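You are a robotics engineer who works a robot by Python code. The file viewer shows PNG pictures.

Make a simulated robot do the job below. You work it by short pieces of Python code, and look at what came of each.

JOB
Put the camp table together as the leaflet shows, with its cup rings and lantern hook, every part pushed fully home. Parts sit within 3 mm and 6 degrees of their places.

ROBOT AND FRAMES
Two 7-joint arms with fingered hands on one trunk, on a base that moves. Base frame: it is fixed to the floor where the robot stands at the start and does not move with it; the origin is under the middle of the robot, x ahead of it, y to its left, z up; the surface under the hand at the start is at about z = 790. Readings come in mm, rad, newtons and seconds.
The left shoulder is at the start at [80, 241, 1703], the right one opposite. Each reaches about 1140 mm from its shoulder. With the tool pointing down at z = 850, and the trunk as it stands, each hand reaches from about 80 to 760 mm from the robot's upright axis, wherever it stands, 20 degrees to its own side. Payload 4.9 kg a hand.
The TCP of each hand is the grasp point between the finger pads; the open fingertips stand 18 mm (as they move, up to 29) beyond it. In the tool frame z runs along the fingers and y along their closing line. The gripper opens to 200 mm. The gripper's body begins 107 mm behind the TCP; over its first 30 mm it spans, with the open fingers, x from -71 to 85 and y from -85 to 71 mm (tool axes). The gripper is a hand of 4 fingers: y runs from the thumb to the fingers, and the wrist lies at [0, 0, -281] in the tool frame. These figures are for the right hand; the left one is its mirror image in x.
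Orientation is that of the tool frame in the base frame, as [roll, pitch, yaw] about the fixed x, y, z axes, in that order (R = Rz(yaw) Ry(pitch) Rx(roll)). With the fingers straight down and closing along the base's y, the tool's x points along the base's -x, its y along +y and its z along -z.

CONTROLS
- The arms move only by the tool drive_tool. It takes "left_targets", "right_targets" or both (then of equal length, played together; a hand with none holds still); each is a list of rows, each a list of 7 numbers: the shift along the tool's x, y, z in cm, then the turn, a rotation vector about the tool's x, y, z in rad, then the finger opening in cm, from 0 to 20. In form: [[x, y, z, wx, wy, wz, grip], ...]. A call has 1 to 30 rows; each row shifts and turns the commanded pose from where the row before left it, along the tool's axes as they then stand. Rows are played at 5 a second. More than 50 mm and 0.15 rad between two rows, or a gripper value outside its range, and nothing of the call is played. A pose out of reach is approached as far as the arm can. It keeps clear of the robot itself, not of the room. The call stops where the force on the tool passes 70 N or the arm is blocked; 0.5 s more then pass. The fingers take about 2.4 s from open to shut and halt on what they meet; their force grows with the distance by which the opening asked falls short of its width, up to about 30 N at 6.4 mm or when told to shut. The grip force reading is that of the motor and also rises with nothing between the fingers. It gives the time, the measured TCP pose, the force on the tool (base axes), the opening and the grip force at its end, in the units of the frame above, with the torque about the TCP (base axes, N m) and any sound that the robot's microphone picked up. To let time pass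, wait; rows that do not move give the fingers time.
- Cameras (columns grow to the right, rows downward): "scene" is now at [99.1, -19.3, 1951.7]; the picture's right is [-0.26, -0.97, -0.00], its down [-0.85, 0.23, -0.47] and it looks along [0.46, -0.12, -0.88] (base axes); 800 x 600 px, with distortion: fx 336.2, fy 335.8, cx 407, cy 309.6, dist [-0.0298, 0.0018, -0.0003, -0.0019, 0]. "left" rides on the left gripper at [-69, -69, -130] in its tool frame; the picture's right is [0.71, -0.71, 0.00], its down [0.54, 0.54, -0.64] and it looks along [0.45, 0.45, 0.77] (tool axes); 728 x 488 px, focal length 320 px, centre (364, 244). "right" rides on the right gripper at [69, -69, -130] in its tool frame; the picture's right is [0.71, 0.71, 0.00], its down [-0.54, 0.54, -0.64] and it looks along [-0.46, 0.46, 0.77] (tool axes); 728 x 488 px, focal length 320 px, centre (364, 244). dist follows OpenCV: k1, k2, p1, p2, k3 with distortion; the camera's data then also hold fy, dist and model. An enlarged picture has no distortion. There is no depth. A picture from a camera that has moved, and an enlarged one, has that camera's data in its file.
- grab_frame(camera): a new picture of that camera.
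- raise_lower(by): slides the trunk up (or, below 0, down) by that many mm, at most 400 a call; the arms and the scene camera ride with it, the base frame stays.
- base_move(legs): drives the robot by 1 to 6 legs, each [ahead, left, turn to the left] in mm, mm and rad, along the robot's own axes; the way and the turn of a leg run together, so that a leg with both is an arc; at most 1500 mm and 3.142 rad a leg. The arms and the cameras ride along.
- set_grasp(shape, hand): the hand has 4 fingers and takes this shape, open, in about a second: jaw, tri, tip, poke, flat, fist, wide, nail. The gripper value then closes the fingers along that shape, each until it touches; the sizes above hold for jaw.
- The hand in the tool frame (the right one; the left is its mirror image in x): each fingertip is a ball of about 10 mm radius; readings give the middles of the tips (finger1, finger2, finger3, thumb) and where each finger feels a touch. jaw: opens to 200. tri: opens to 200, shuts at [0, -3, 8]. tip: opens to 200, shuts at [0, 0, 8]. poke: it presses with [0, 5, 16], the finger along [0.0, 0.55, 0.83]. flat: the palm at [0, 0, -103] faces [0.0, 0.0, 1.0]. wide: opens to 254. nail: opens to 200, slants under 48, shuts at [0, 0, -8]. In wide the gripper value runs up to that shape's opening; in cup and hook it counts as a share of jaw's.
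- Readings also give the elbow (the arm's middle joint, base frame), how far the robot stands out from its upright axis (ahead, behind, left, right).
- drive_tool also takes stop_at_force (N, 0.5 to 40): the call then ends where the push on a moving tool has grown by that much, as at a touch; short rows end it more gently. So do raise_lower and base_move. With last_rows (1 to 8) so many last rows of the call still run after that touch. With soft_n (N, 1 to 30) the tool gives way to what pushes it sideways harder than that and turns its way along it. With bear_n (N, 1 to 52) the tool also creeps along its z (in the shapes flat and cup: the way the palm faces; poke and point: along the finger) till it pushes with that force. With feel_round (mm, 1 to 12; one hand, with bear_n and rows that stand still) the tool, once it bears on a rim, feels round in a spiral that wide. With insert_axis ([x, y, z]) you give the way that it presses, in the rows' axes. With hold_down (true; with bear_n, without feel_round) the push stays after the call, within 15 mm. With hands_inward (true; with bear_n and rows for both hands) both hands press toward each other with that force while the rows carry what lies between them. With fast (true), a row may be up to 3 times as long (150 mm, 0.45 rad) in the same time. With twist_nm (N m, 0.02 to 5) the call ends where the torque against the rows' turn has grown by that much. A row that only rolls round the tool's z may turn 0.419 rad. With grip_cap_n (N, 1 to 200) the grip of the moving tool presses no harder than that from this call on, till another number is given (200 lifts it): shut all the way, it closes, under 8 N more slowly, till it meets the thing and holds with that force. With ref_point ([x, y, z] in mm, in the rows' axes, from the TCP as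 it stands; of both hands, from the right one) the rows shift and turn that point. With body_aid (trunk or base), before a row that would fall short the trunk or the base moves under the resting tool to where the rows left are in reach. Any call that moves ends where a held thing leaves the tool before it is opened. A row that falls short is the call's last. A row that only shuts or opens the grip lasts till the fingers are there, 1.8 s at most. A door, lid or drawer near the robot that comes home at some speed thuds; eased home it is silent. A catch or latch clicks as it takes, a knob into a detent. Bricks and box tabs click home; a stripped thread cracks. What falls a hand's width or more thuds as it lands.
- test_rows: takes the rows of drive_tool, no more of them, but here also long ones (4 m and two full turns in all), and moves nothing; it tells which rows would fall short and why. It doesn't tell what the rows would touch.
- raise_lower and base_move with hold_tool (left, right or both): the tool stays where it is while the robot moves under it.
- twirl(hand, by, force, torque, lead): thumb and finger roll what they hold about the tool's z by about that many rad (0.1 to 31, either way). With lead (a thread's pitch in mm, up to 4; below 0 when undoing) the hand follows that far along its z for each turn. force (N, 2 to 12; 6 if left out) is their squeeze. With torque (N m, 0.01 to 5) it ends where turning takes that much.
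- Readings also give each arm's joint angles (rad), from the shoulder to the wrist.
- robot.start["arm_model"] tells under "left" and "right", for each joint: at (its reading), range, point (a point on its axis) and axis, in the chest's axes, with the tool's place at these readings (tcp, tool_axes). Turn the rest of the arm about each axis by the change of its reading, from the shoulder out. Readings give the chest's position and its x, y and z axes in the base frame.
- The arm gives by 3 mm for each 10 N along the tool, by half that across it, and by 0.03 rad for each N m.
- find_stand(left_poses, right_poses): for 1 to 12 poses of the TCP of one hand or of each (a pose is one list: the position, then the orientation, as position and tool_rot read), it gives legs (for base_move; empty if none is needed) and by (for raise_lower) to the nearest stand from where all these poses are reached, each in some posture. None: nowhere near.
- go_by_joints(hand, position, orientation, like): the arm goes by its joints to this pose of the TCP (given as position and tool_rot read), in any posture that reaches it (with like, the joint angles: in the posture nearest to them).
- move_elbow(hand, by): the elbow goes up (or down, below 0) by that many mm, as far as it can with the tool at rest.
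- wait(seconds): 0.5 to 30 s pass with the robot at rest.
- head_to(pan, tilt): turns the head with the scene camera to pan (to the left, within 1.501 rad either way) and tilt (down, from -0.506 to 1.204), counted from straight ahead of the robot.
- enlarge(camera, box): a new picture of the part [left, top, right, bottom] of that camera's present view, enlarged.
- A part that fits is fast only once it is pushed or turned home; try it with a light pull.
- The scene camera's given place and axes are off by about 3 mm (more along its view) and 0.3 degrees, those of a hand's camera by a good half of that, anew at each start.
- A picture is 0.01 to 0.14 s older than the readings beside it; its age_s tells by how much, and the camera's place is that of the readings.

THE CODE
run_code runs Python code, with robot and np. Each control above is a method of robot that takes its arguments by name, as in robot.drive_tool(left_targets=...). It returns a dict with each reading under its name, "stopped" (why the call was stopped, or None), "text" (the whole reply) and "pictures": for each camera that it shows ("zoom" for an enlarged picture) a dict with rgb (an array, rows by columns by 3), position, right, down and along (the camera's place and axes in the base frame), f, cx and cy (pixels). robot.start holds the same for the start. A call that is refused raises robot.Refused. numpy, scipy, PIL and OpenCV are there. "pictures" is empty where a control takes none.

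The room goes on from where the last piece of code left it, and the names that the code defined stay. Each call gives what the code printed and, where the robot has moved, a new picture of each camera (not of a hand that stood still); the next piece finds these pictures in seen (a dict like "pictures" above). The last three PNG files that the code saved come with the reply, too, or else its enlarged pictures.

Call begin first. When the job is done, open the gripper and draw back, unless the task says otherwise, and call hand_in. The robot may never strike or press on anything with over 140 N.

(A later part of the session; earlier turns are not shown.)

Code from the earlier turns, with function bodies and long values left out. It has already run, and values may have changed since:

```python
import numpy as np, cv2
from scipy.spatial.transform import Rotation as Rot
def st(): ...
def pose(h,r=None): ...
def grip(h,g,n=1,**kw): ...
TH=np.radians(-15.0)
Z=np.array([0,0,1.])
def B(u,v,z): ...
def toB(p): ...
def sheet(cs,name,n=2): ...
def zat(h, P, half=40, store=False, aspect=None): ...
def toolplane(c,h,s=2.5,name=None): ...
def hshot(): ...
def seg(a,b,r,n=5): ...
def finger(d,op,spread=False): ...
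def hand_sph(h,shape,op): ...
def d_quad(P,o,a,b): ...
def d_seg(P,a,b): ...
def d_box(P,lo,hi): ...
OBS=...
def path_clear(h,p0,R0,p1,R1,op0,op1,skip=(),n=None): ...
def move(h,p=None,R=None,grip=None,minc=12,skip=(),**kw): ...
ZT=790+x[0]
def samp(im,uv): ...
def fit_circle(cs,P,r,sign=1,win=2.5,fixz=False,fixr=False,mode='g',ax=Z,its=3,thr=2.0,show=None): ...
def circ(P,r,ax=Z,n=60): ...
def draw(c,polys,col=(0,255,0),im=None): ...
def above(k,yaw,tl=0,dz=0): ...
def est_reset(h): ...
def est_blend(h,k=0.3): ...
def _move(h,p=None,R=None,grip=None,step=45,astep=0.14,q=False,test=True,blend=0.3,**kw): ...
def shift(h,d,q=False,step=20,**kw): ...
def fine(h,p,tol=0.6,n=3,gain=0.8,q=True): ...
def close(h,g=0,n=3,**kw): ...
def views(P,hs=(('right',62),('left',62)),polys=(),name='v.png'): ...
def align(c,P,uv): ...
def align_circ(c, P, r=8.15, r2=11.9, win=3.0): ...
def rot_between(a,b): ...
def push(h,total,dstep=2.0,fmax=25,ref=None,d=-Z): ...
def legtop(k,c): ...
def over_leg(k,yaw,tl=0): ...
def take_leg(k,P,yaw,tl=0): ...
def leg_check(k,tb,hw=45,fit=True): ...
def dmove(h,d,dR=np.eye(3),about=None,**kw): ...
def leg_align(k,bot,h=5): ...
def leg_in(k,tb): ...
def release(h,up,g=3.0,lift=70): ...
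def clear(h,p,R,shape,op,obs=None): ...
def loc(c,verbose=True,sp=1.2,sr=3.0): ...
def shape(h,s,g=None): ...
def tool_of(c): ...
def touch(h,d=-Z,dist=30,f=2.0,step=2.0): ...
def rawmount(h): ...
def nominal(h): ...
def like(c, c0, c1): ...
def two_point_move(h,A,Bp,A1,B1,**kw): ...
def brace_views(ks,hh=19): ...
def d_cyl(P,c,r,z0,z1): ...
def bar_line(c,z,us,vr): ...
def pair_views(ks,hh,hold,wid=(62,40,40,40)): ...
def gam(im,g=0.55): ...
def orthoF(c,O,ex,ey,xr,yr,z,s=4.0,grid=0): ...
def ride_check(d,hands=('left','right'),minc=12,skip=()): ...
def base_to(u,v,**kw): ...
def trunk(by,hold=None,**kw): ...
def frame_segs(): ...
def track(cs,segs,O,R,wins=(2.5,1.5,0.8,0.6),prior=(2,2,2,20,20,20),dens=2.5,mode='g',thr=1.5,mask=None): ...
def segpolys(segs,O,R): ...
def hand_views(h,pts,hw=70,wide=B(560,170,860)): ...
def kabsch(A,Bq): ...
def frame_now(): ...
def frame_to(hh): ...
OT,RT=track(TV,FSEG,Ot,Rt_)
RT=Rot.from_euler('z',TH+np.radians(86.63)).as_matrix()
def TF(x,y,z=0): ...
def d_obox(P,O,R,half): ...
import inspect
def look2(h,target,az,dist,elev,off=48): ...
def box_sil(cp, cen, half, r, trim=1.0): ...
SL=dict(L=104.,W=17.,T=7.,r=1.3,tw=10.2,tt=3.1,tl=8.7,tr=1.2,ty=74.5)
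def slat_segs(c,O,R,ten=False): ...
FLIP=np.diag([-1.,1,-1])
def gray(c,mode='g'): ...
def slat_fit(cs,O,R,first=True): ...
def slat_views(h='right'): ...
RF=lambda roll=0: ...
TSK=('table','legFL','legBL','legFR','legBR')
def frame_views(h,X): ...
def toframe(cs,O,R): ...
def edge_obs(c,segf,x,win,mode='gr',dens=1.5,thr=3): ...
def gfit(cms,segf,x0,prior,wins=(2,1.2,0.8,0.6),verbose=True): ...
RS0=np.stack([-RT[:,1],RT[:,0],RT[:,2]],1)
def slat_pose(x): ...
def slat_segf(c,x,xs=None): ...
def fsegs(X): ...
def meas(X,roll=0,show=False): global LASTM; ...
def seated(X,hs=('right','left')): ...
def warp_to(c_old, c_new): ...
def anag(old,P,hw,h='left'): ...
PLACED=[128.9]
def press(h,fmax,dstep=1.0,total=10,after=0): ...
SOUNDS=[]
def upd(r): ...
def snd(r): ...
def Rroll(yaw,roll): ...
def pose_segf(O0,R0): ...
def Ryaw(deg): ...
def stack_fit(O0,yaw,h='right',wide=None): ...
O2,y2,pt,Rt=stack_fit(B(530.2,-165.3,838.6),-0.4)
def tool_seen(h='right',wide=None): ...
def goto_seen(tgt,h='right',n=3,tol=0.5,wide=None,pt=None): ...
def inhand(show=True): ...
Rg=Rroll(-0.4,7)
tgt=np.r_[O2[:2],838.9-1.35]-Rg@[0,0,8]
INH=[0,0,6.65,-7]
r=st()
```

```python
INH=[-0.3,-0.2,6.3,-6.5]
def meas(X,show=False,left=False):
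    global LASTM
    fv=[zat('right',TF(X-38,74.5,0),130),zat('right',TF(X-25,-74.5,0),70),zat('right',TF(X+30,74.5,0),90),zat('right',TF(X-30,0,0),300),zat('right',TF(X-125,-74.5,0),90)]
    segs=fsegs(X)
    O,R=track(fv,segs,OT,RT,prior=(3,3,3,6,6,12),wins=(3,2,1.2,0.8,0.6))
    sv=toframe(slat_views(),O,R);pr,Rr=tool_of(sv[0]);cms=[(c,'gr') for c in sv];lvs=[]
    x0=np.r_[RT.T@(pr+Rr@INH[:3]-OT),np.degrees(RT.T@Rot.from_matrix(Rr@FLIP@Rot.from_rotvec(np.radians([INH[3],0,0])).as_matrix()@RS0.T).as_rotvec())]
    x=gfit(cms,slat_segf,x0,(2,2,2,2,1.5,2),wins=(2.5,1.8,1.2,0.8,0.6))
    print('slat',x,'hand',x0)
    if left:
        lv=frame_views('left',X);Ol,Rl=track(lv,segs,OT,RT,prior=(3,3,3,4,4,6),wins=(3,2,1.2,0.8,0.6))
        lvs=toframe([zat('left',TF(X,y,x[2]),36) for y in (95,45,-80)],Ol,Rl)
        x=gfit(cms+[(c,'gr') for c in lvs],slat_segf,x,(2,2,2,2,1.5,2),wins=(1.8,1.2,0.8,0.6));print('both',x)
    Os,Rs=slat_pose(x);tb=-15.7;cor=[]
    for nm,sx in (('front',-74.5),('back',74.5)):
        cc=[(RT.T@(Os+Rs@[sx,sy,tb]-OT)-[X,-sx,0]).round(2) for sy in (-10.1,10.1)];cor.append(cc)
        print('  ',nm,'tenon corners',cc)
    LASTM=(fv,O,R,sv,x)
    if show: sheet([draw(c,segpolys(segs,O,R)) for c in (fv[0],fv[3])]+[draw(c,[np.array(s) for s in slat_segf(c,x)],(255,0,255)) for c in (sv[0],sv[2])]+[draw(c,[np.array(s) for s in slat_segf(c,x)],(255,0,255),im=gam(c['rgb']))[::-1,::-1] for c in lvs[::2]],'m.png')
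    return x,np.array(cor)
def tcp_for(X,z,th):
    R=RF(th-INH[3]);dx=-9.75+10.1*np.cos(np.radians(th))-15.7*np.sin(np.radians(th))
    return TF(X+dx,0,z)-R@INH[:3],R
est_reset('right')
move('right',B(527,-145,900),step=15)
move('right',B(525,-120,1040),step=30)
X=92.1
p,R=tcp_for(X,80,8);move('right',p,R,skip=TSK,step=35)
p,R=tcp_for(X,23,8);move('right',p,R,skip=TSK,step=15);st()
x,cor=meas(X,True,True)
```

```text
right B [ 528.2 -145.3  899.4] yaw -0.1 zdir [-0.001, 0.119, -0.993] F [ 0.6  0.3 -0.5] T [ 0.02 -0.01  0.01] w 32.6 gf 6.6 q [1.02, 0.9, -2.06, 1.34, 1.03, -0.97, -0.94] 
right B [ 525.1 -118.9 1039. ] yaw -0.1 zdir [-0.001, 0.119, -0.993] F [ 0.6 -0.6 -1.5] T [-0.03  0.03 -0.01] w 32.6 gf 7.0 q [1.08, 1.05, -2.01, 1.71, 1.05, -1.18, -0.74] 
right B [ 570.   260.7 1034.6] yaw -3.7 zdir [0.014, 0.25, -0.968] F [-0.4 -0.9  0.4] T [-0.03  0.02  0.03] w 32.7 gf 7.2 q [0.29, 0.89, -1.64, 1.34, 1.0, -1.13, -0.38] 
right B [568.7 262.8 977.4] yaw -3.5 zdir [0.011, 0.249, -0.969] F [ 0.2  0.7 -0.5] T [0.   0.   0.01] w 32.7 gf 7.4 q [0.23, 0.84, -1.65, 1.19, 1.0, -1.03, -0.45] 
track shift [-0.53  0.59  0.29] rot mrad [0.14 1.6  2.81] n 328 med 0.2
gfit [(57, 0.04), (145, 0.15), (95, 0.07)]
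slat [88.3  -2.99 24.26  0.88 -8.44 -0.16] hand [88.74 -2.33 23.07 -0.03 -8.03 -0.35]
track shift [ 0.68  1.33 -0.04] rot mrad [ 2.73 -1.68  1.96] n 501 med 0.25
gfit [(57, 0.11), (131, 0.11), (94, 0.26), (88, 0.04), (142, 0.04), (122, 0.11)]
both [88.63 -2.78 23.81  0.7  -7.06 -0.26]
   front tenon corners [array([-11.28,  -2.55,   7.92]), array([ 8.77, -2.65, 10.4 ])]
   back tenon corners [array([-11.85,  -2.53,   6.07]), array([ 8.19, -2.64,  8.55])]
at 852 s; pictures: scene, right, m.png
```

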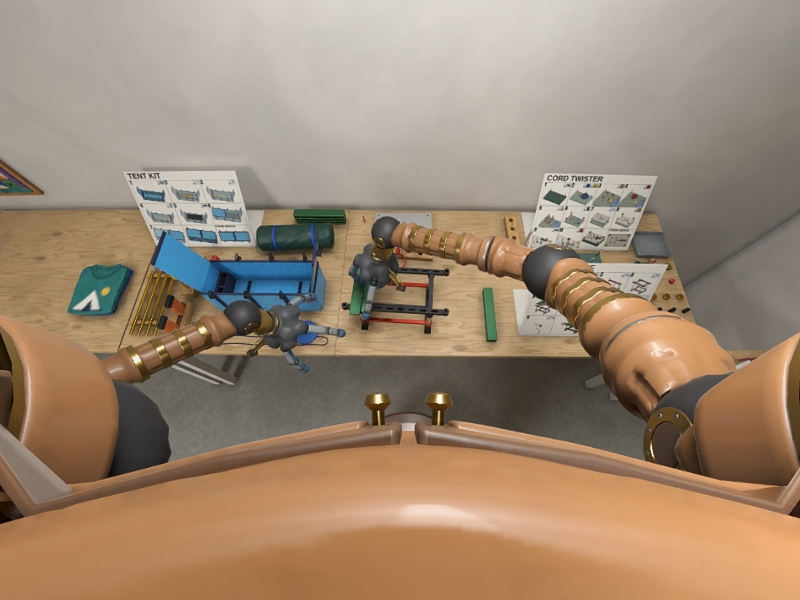

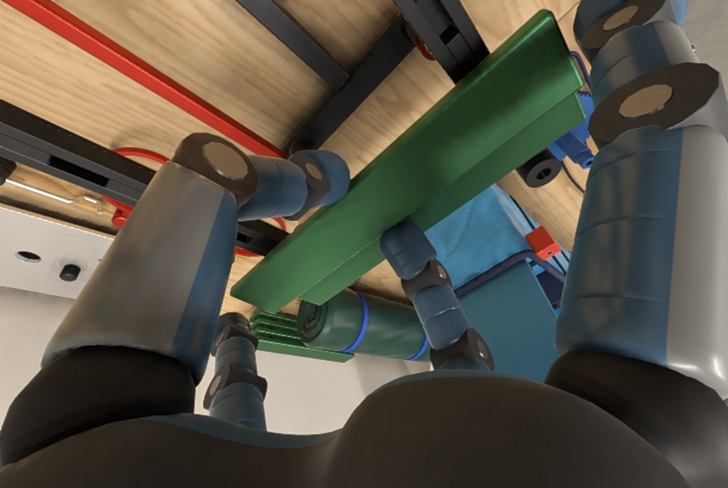

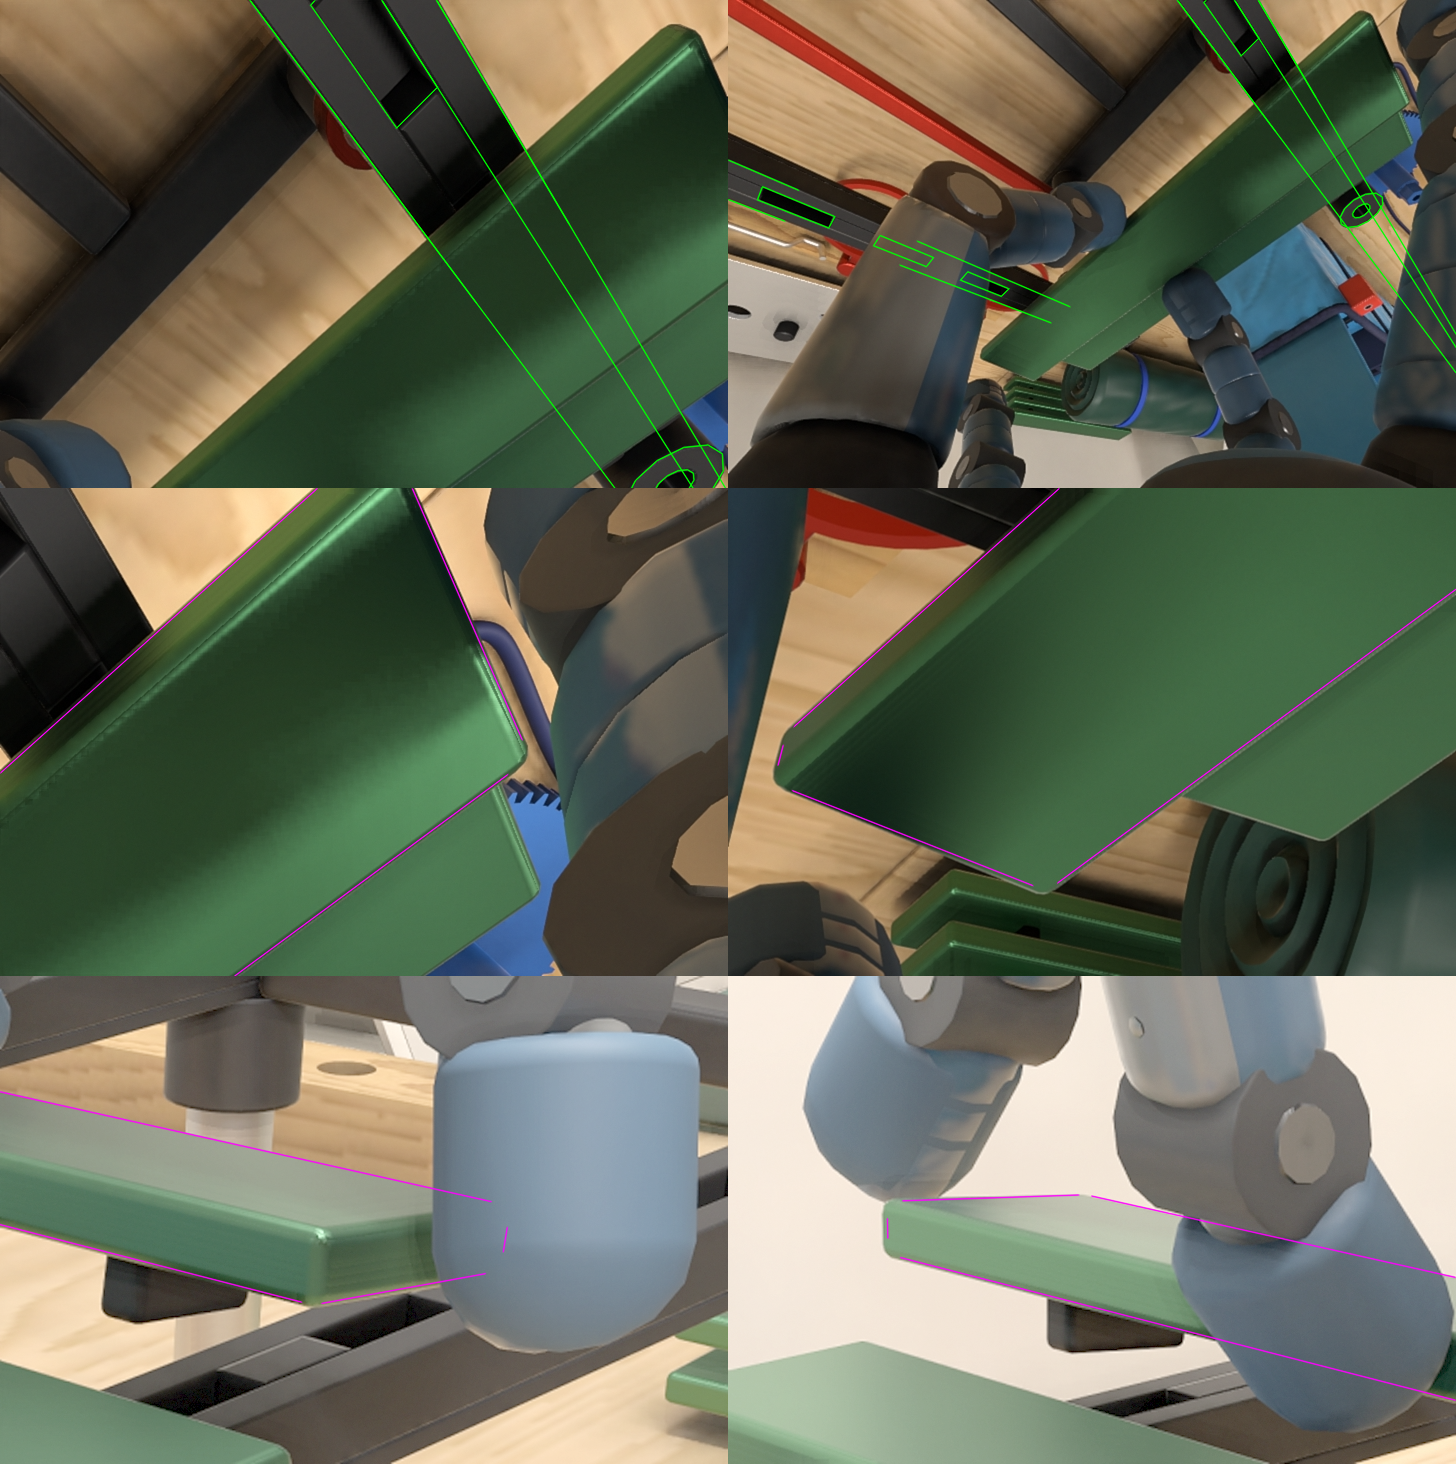

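```python
SL['L']=104.05
def corr_step(cor,zlow,gain=1.0):
    d=np.array([-9.75-cor[:,0,0].mean(),-cor[:,:,1].mean(),zlow-cor[:,0,2].min()])*[gain,gain,1]
    print('  shift',d);shift('right',RT@d,step=3,q=True);st()
    return d
corr_step(cor,2.0)
x,cor=meas(X,False,True)
corr_step(cor,1.0,0.9)
x,cor=meas(X,True,True)
```

```text
shift [ 1.81  2.59 -4.07]
track shift [-0.13  0.52  0.84] rot mrad [-1.58  0.69  1.19] n 331 med 0.17
gfit [(58, 0.04), (142, 0.1), (98, 0.09)]
slat [90.51 -0.4  20.05  0.86 -9.13 -0.16] hand [90.77  0.25 19.12  0.07 -8.12 -0.29]
track shift [0.44 0.91 0.04] rot mrad [ 1.31 -2.84 -2.23] n 488 med 0.26
gfit [(56, 0.08), (136, 0.09), (79, 0.12), (89, 0.05), (138, 0.05), (115, 0.24)]
both [90.77 -0.28 19.67  0.76 -7.22 -0.23]
   front tenon corners [array([-9.15, -0.03,  3.84]), array([10.89, -0.13,  6.38])]
   back tenon corners [array([-9.62, -0.01,  1.82]), array([10.42, -0.11,  4.36])]
  shift [-0.33  0.06 -0.82]
track shift [-0.14  0.5   0.86] rot mrad [-0.8  -0.3   1.18] n 326 med 0.19
gfit [(58, 0.04), (137, 0.11), (98, 0.09)]
slat [90.53 -0.45 20.09  0.93 -9.   -0.14] hand [90.79  0.21 19.11  0.12 -8.06 -0.29]
track shift [0.18 1.66 0.17] rot mrad [ 2.39 -2.29 -0.45] n 479 med 0.25
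gfit [(57, 0.07), (127, 0.09), (88, 0.13), (87, 0.05), (137, 0.04), (129, 0.16)]
both [90.79 -0.28 19.69  0.76 -7.16 -0.25]
   front tenon corners [array([-9.1 , -0.03,  3.85]), array([10.94, -0.14,  6.37])]
   back tenon corners [array([-9.64, -0.02,  1.85]), array([10.41, -0.12,  4.37])]
at 854 s; pictures: scene, right, m.png
```

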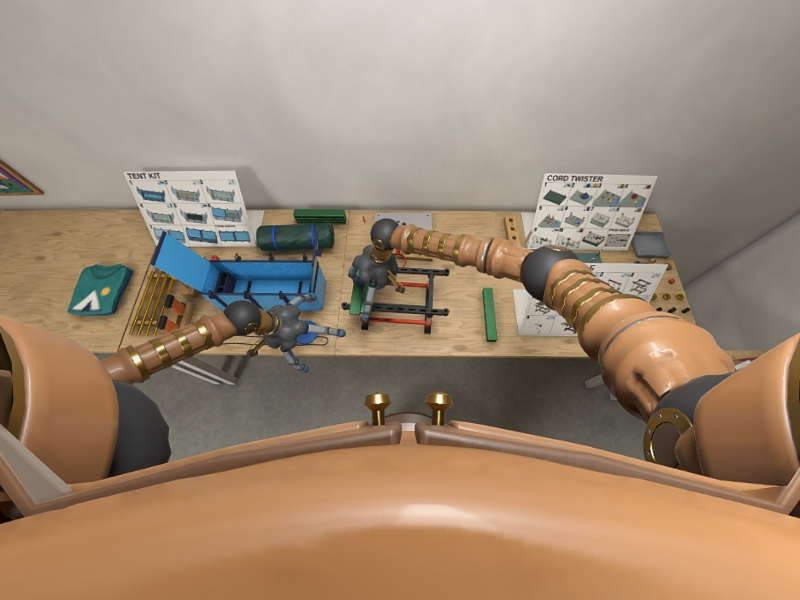

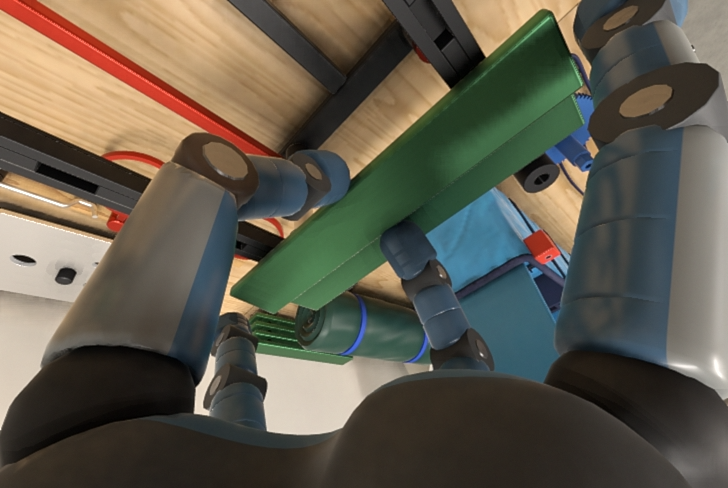

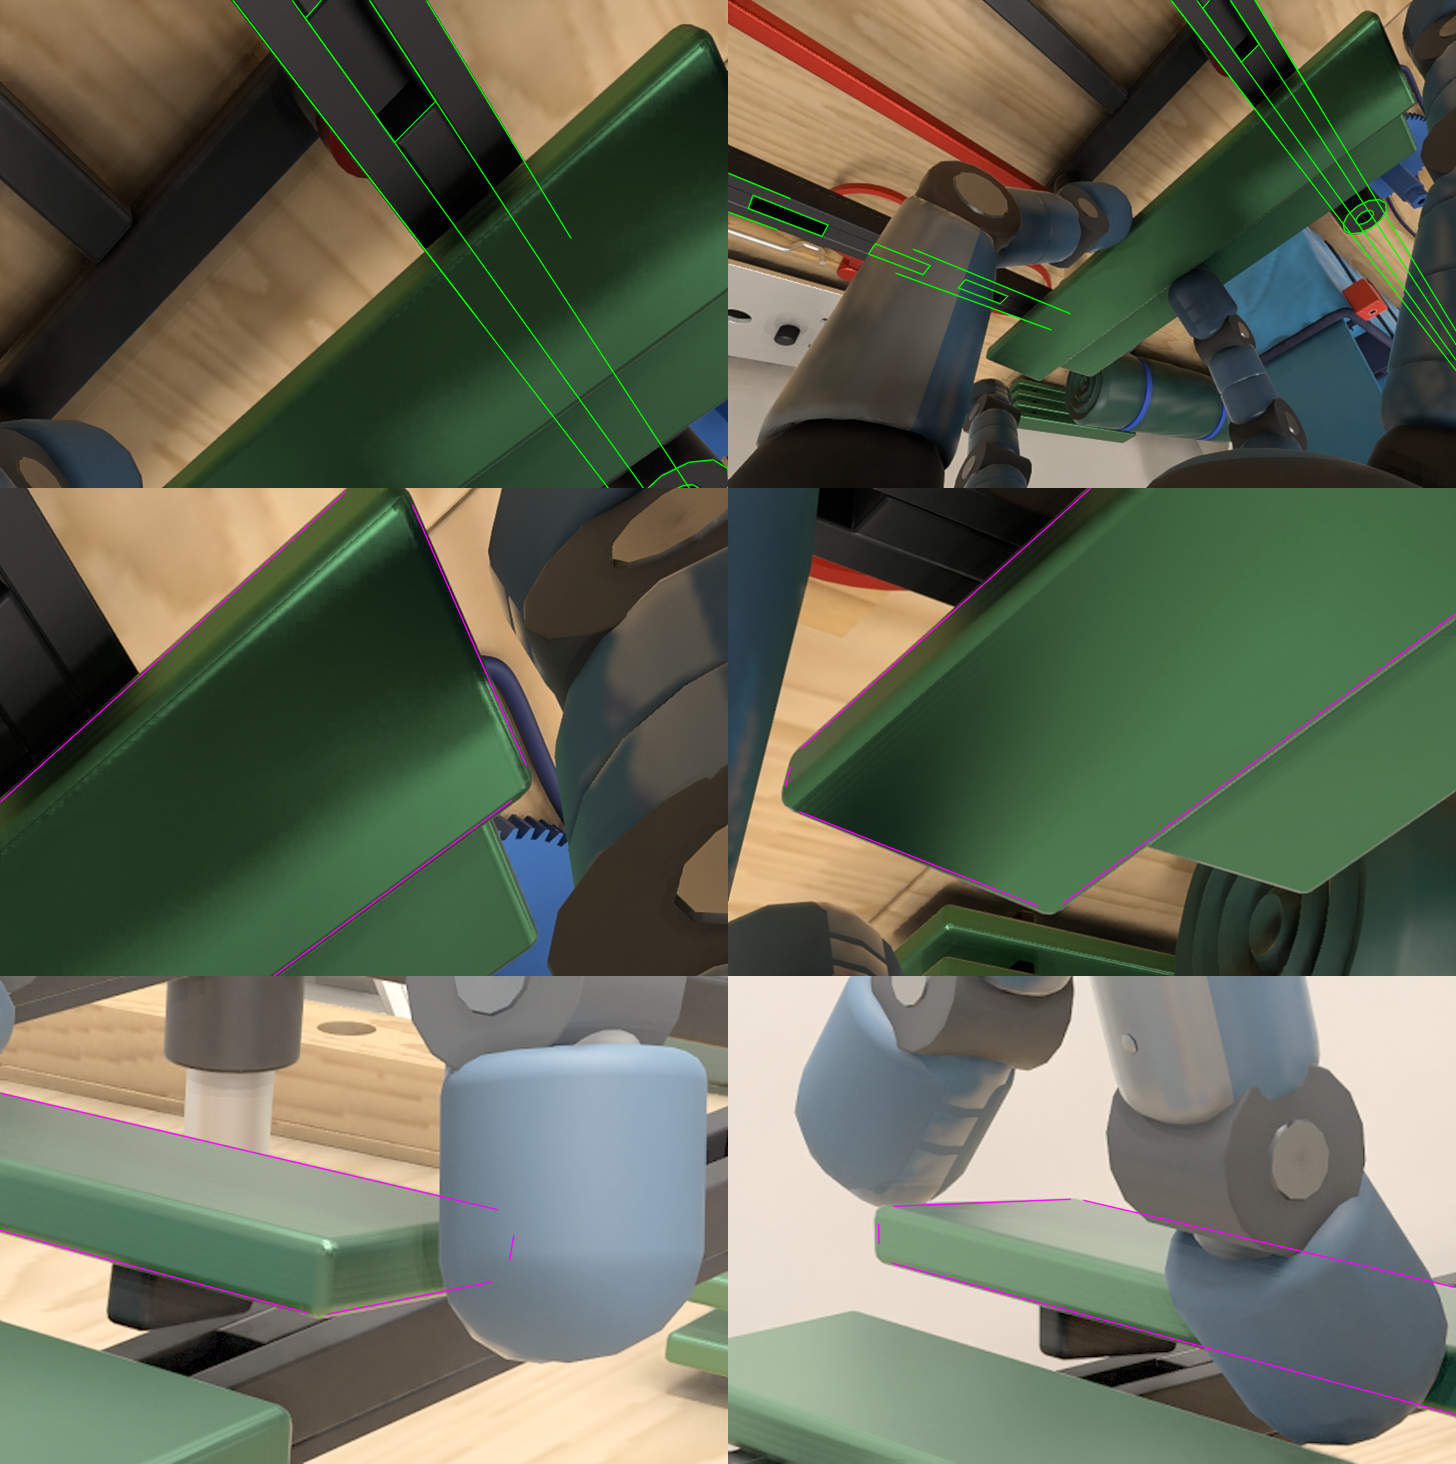

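```python
r=push('right',7.5,dstep=1.5,fmax=0.9)
r=st();print(r['right_touch'])
x,cor=meas(X,False,True)
lv=[zat('left',TF(X,74.5,8),36),zat('left',TF(X+20,0,8),45)]
sheet([gam(c['rgb'])[::-1,::-1] for c in lv],'a.png')
```

```text
z 970.6 F [ 0.1  0.1 -0.5] T [0.01 0.   0.04] w 32.7 
  z 969.4 F [-0.2 -0.1 -0.5] T [-0.01  0.02  0.  ] w 32.7 
  z 967.3 F [-0.  -0.2 -0. ] T [ 0.02 -0.01 -0.02] w 32.7 
  z 966.9 F [-0.   0.7  2.3] T [ 0.11 -0.07  0.01] w 32.9 
[None, [-0.1, 18.5, 11.7], None, [0.1, -17.9, 8.4]]
track shift [0.9  0.22 0.53] rot mrad [-1.33 -0.93  4.02] n 314 med 0.2
gfit [(58, 0.04), (134, 0.07), (96, 0.09)]
slat [90.33 -0.51 14.36  0.71 -9.99  0.03] hand [90.78  0.04 13.4   0.08 -8.16 -0.34]
track shift [-0.4   1.69  0.55] rot mrad [ 1.54 -0.84 -2.06] n 481 med 0.29
gfit [(58, 0.11), (131, 0.11), (95, 0.27), (89, 0.07), (135, 0.04), (120, 0.18)]
both [90.64 -0.33 13.91  0.55 -8.18 -0.06]
   front tenon corners [array([-9.2 , -0.16, -2.34]), array([10.79, -0.2 ,  0.53])]
   back tenon corners [array([-9.26, -0.16, -3.78]), array([10.74, -0.19, -0.91])]
at 858 s; pictures: scene, right, a.png
```

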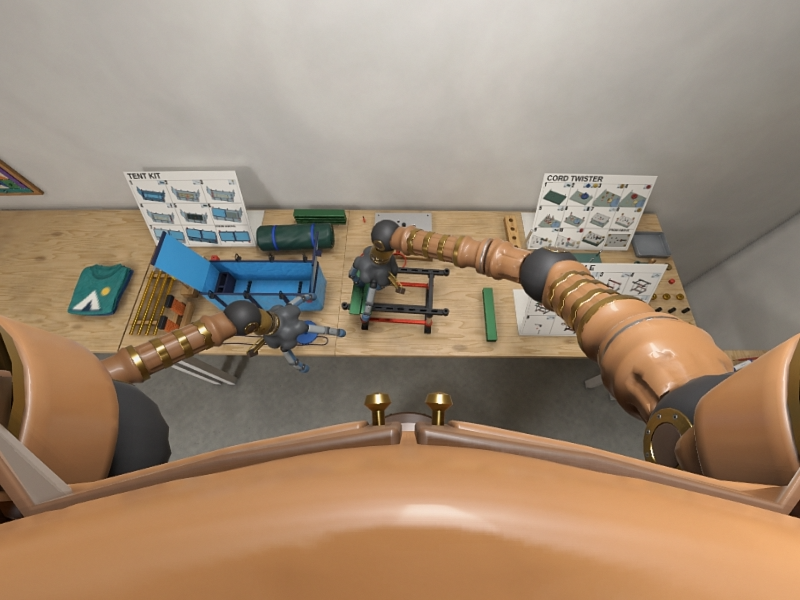

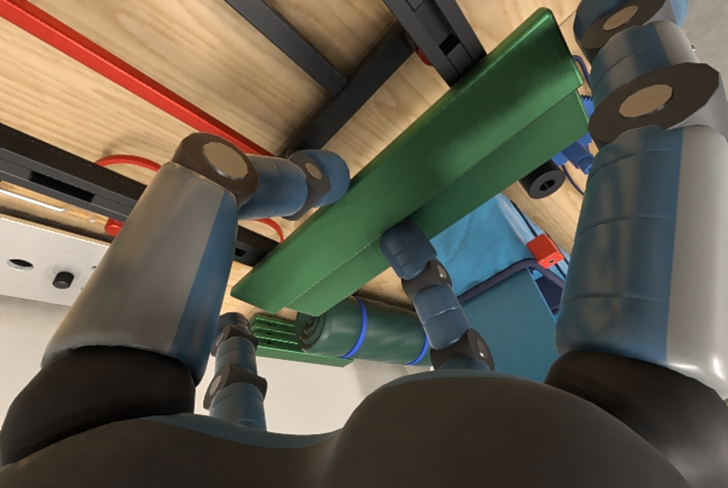

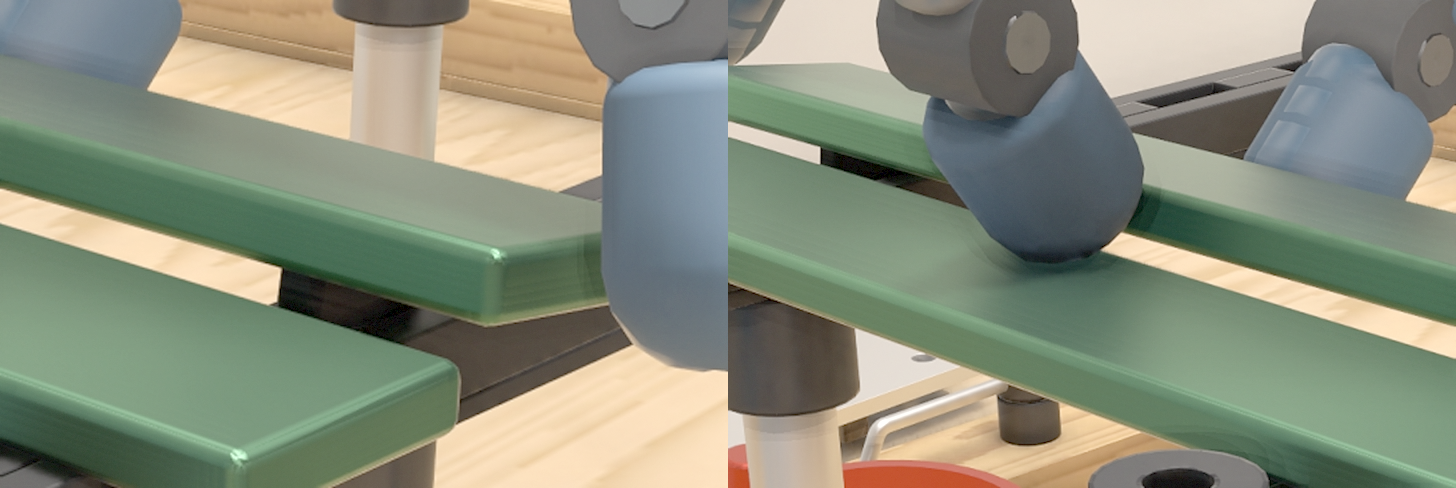

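```python
shift('right',RT@[-0.8,0,0.4],step=3);r=st();print(toB(r['right_mean force']))
x,cor=meas(X,False,True)
close('right',4.0,3);st()
x=seated(X,('left',))
lv=[zat('left',TF(X,74.5,8),36),zat('left',TF(X,0,8),90)]
sheet([gam(c['rgb'])[::-1,::-1] for c in lv],'a.png')
```

```text
right B [566.6 261.7 966.9] yaw -3.7 zdir [0.015, 0.253, -0.967] F [0.5 1.  2.9] T [ 0.13 -0.01  0.01] w 32.9 gf 7.3 q [0.22, 0.83, -1.64, 1.17, 1.0, -1.01, -0.46] 
[0.91 1.07 2.57]
track shift [-0.3   0.58  1.09] rot mrad [-1.72  0.48  3.29] n 322 med 0.18
gfit [(59, 0.04), (136, 0.11), (95, 0.11)]
slat [90.11 -0.24 14.41  0.62 -9.77 -0.05] hand [90.18  0.44 13.45 -0.06 -8.31 -0.35]
track shift [-1.36  2.38  0.94] rot mrad [ 1.45  0.53 -3.45] n 508 med 0.27
gfit [(60, 0.08), (132, 0.06), (65, 0.35), (87, 0.05), (133, 0.05), (131, 0.2)]
both [90.48 -0.07 13.84  0.59 -7.97 -0.09]
   front tenon corners [array([-9.38,  0.1 , -2.34]), array([10.62,  0.06,  0.46])]
   back tenon corners [array([-9.5 ,  0.11, -3.87]), array([10.5 ,  0.07, -1.07])]
right B [566.  261.7 966.4] yaw -3.6 zdir [0.015, 0.25, -0.968] F [ 0.2 -1.   1.1] T [ 0.08  0.   -0.01] w 39.5 gf 0.0 q [0.22, 0.83, -1.64, 1.17, 1.0, -1.02, -0.46] 
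   tips [[118.3, 0.8, 5.6], [0.6, 29.5, 7.4], [-127.3, -0.2, 1.2], [-0.4, -28.4, 7.8]]
track shift [0.45 1.   0.08] rot mrad [ 2.63 -3.94  0.22] n 456 med 0.3
gfit [(81, 0.08), (105, 0.09), (90, 0.23)]
seated fit [92.13 -0.26  7.77  0.15  0.24  0.1 ]
at 861 s; pictures: scene, right, a.png
```

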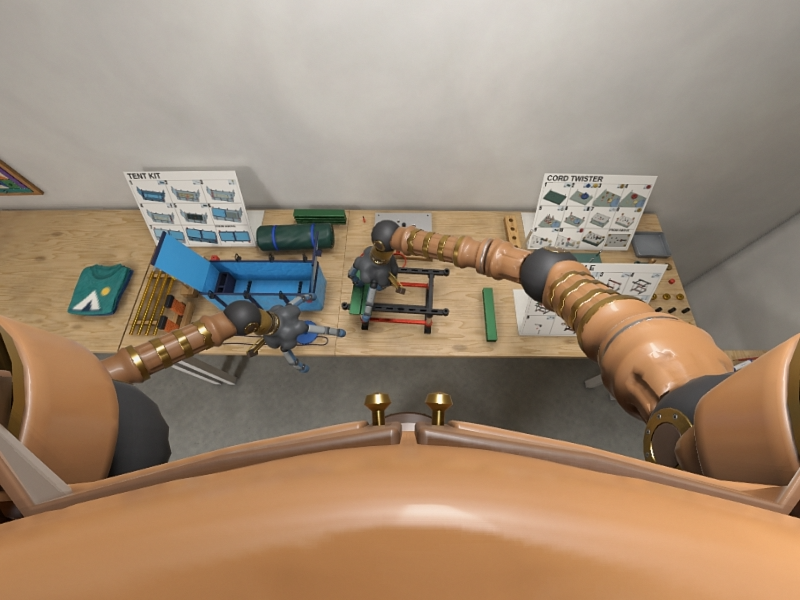

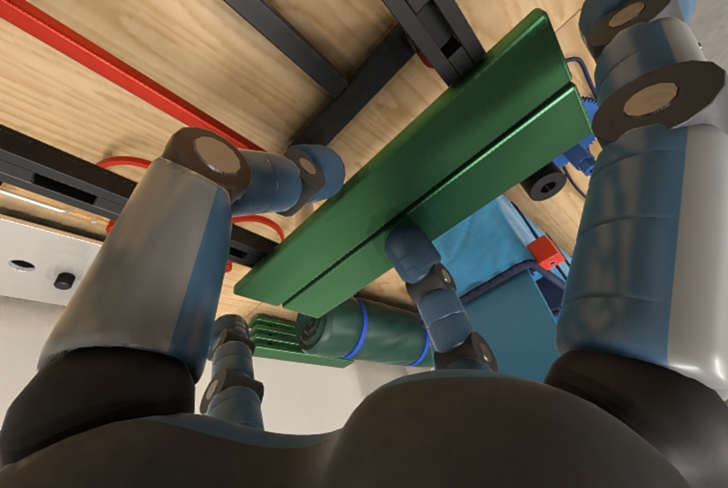

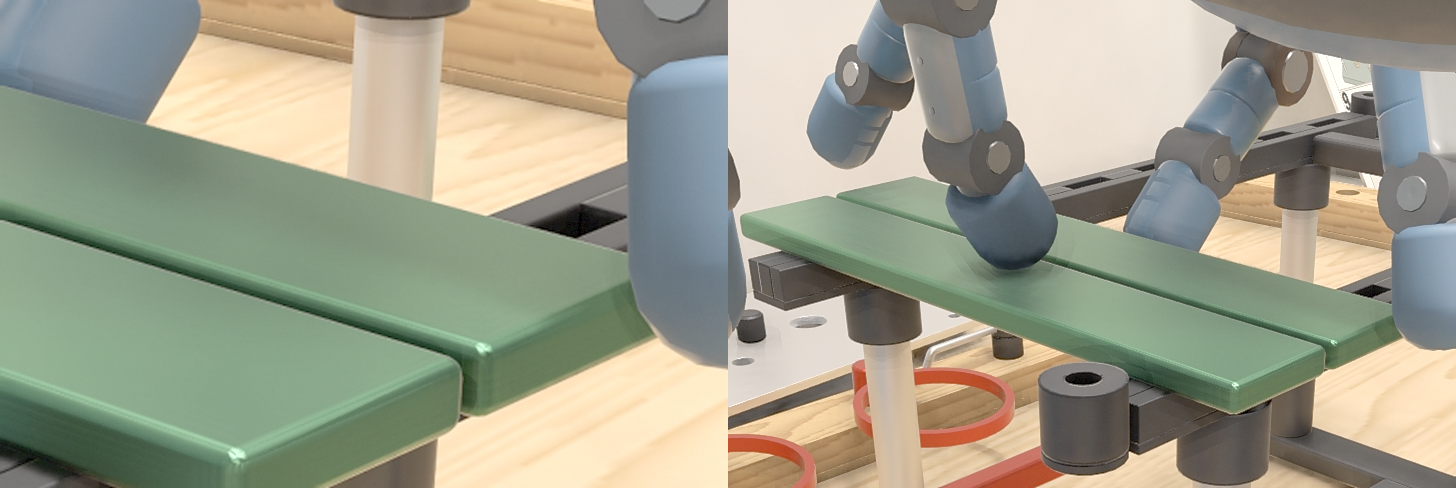

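```python
def snap_slat(X,fmax=5):
    n0=len(SOUNDS)
    est_reset('right');shift('right',[0,0,30],step=8,q=True)
    move('right',TF(X,0,42),RF(0),grip=0.4,skip=TSK,step=15,astep=0.08);grip('right',0.4,2)
    r=touch('right',dist=18,f=1.5,step=1.5);print('at',RT.T@(pose('right')[0]-OT))
    if len(SOUNDS)==n0: r=press('right',fmax)
    print('sounds',SOUNDS[n0:])
    est_reset('right');shift('right',[0,0,30],step=10,q=True)
    return any('snap' in s[1] for s in SOUNDS[n0:])
ok=snap_slat(X)
if ok: PLACED.append(X)
print(PLACED)
```

```text
right B [568.1 264.4 988.5] yaw -3.7 zdir [0.0, 0.004, -1.0] F [-1.  -0.1 -0.5] T [-0.01  0.02  0.02] w 7.7 gf 3.2 q [0.04, 0.92, -1.64, 1.09, 1.0, -1.23, -0.33] 
   ## sound 867.4 heard: snap
right B [568.  265.8 974.5] yaw -3.7 zdir [0.002, 0.003, -1.0] F [0.2 0.5 0.6] T [ 0.    0.   -0.01] w 2.7 gf 0.0 q [0.02, 0.91, -1.62, 1.04, 1.0, -1.2, -0.35] STOP:stopped in row 12 (right hand): the force on the tool changed by as much as was asked; the commanded pose now lies on the row's line, as far along as the tool got
at [92.91 -0.24 27.34]
sounds [(867.4, 'heard: snap')]
[128.9, 92.1]
at 868 s; pictures: scene, right
```

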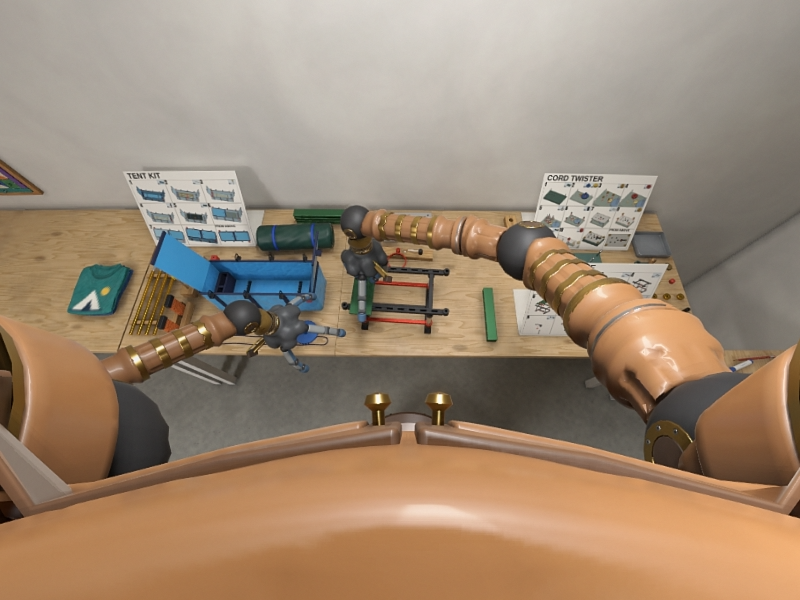

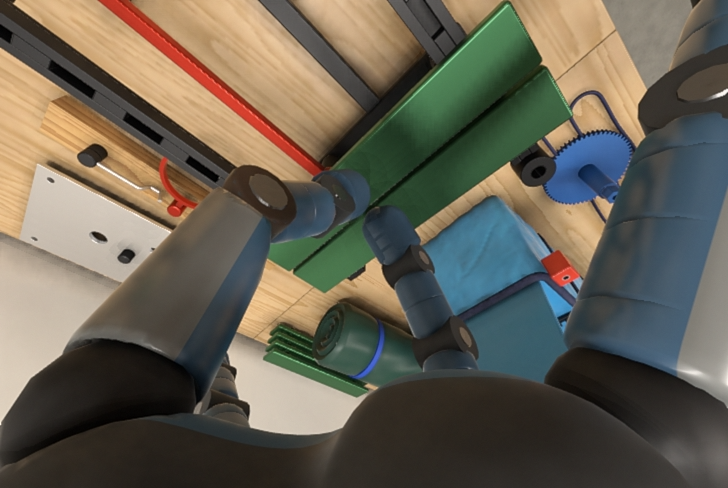

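```python
def pick_near(ztop,O0=B(529.8,-165.5,0),roll=7,hmid=-1.35):
    shift('right',[0,0,25],step=15,q=True)
    move('right',B(530,-130,1030),Rroll(-0.4,roll),grip=4.5,skip=TSK,q=True)
    move('right',B(530,-150,900),Rroll(-0.4,roll),step=30,q=True)
    move('right',B(530,-165,ztop+30),Rroll(-0.4,roll),step=15);st()
    O2,y2,pt,Rt=stack_fit(np.r_[O0[:2],ztop],-0.4)
    Rg=Rroll(-0.4,roll);tgt=np.r_[O2[:2],ztop+hmid]-Rg@[0,0,8]
    goto_seen(tgt+Z*6,pt=pt,n=1);goto_seen(tgt,n=4)
    close('right',2.0,4,grip_cap_n=7);st()
    shift('right',[0,0,14],step=5,q=True);r=st();print(r['right_touch'],r['right_gripper_width'])
    return r
r=pick_near(823.1)
def to_slot(X,th=8):
    est_reset('right')
    p,R=pose('right')
    if toB(p)[1]<-100:
        move('right',B(527,-145,900),step=15,q=True)
        move('right',B(525,-120,1040),step=30,q=True)
    p,R=tcp_for(X,80,th);move('right',p,R,skip=TSK,step=35,q=True)
    p,R=tcp_for(X,24,th);move('right',p,R,skip=TSK,step=15);st()
    return meas(X,True,True)
if 28<r['right_gripper_width']<37:
    X=55.3;x,cor=to_slot(X)
```

```text
right B [ 529.7 -164.8  853.3] yaw -0.2 zdir [-0.003, 0.122, -0.992] F [0.4 0.  0.2] T [ 0.01  0.03 -0.01] w 45.7 gf 0.1 q [0.98, 0.83, -2.04, 1.18, 1.06, -0.9, -1.06] 
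loc n 498 corr [ 1.32  1.25  0.76 -0.54  0.33 -0.69] med 0.13
gfit [(53, 0.09), (84, 0.05), (109, 0.04)]
slat at [ 530.07 -165.58  823.3 ] yaw -0.20078387144100304 [ 0.27 -0.08  0.2   0.22  0.19  0.2 ]
tool seen [ 530.83 -163.91  853.41] read [ 529.76 -165.01  853.5 ]
  err [ -0.77  -2.64 -17.72]
loc n 644 corr [ 1.02  1.39 -0.2  -0.56 -0.27  0.95] med 0.13
  err [-0.98 -0.06 -5.46]
loc n 686 corr [ 0.48  1.31  0.87 -0.28  1.68  0.76] med 0.11
  err [ 0.31 -0.76 -0.26]
loc n 736 corr [ 0.74  1.82  1.61 -1.51  0.13 -0.77] med 0.11
  err [-0.4   0.47  0.04]
loc n 714 corr [ 0.71  1.91  1.53 -1.46 -0.15 -0.97] med 0.11
  err [-0.27  0.16 -0.38]
right B [ 529.  -167.7  828.8] yaw -0.3 zdir [0.001, 0.119, -0.993] F [ 0.1  0.1 -0.6] T [ 0.01 -0.03 -0.02] w 31.6 gf 6.7 q [0.95, 0.8, -2.02, 1.08, 1.07, -0.87, -1.11] 
   tips [[120.1, 0.8, 4.0], [0.0, 25.4, 8.6], [-119.9, -0.5, 3.4], [0.2, -24.8, 7.9]]
[None, [0.5, 18.1, 9.1], None, [0.1, -17.0, 9.0]] 31.5
right B [565.6 225.9 978.5] yaw -3.4 zdir [0.014, 0.252, -0.968] F [0.2 0.5 0.2] T [-0.02  0.01  0.01] w 31.5 gf 7.2 q [0.34, 0.81, -1.67, 1.26, 0.97, -1.06, -0.48] 
track shift [ 0.61 -0.29  0.84] rot mrad [-3.7  -1.31  2.44] n 199 med 0.15
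gfit [(58, 0.04), (133, 0.12), (94, 0.12)]
slat [52.82 -0.77 23.83  0.24 -8.93  0.06] hand [52.34 -1.17 23.97  0.09 -8.45 -0.1 ]
track shift [0.35 0.99 0.14] rot mrad [ 0.97 -2.23 -2.5 ] n 297 med 0.31
gfit [(53, 0.09), (125, 0.08), (75, 0.21), (86, 0.07), (142, 0.04), (110, 0.15)]
both [53.4  -0.46 23.04  0.12 -6.79  0.02]
   front tenon corners [array([-10.11,  -0.42,   6.41]), array([ 9.95, -0.42,  8.8 ])]
   back tenon corners [array([-10.04,  -0.42,   6.1 ]), array([10.02, -0.42,  8.48])]
at 889 s; pictures: scene, right, s.png, m.png
```

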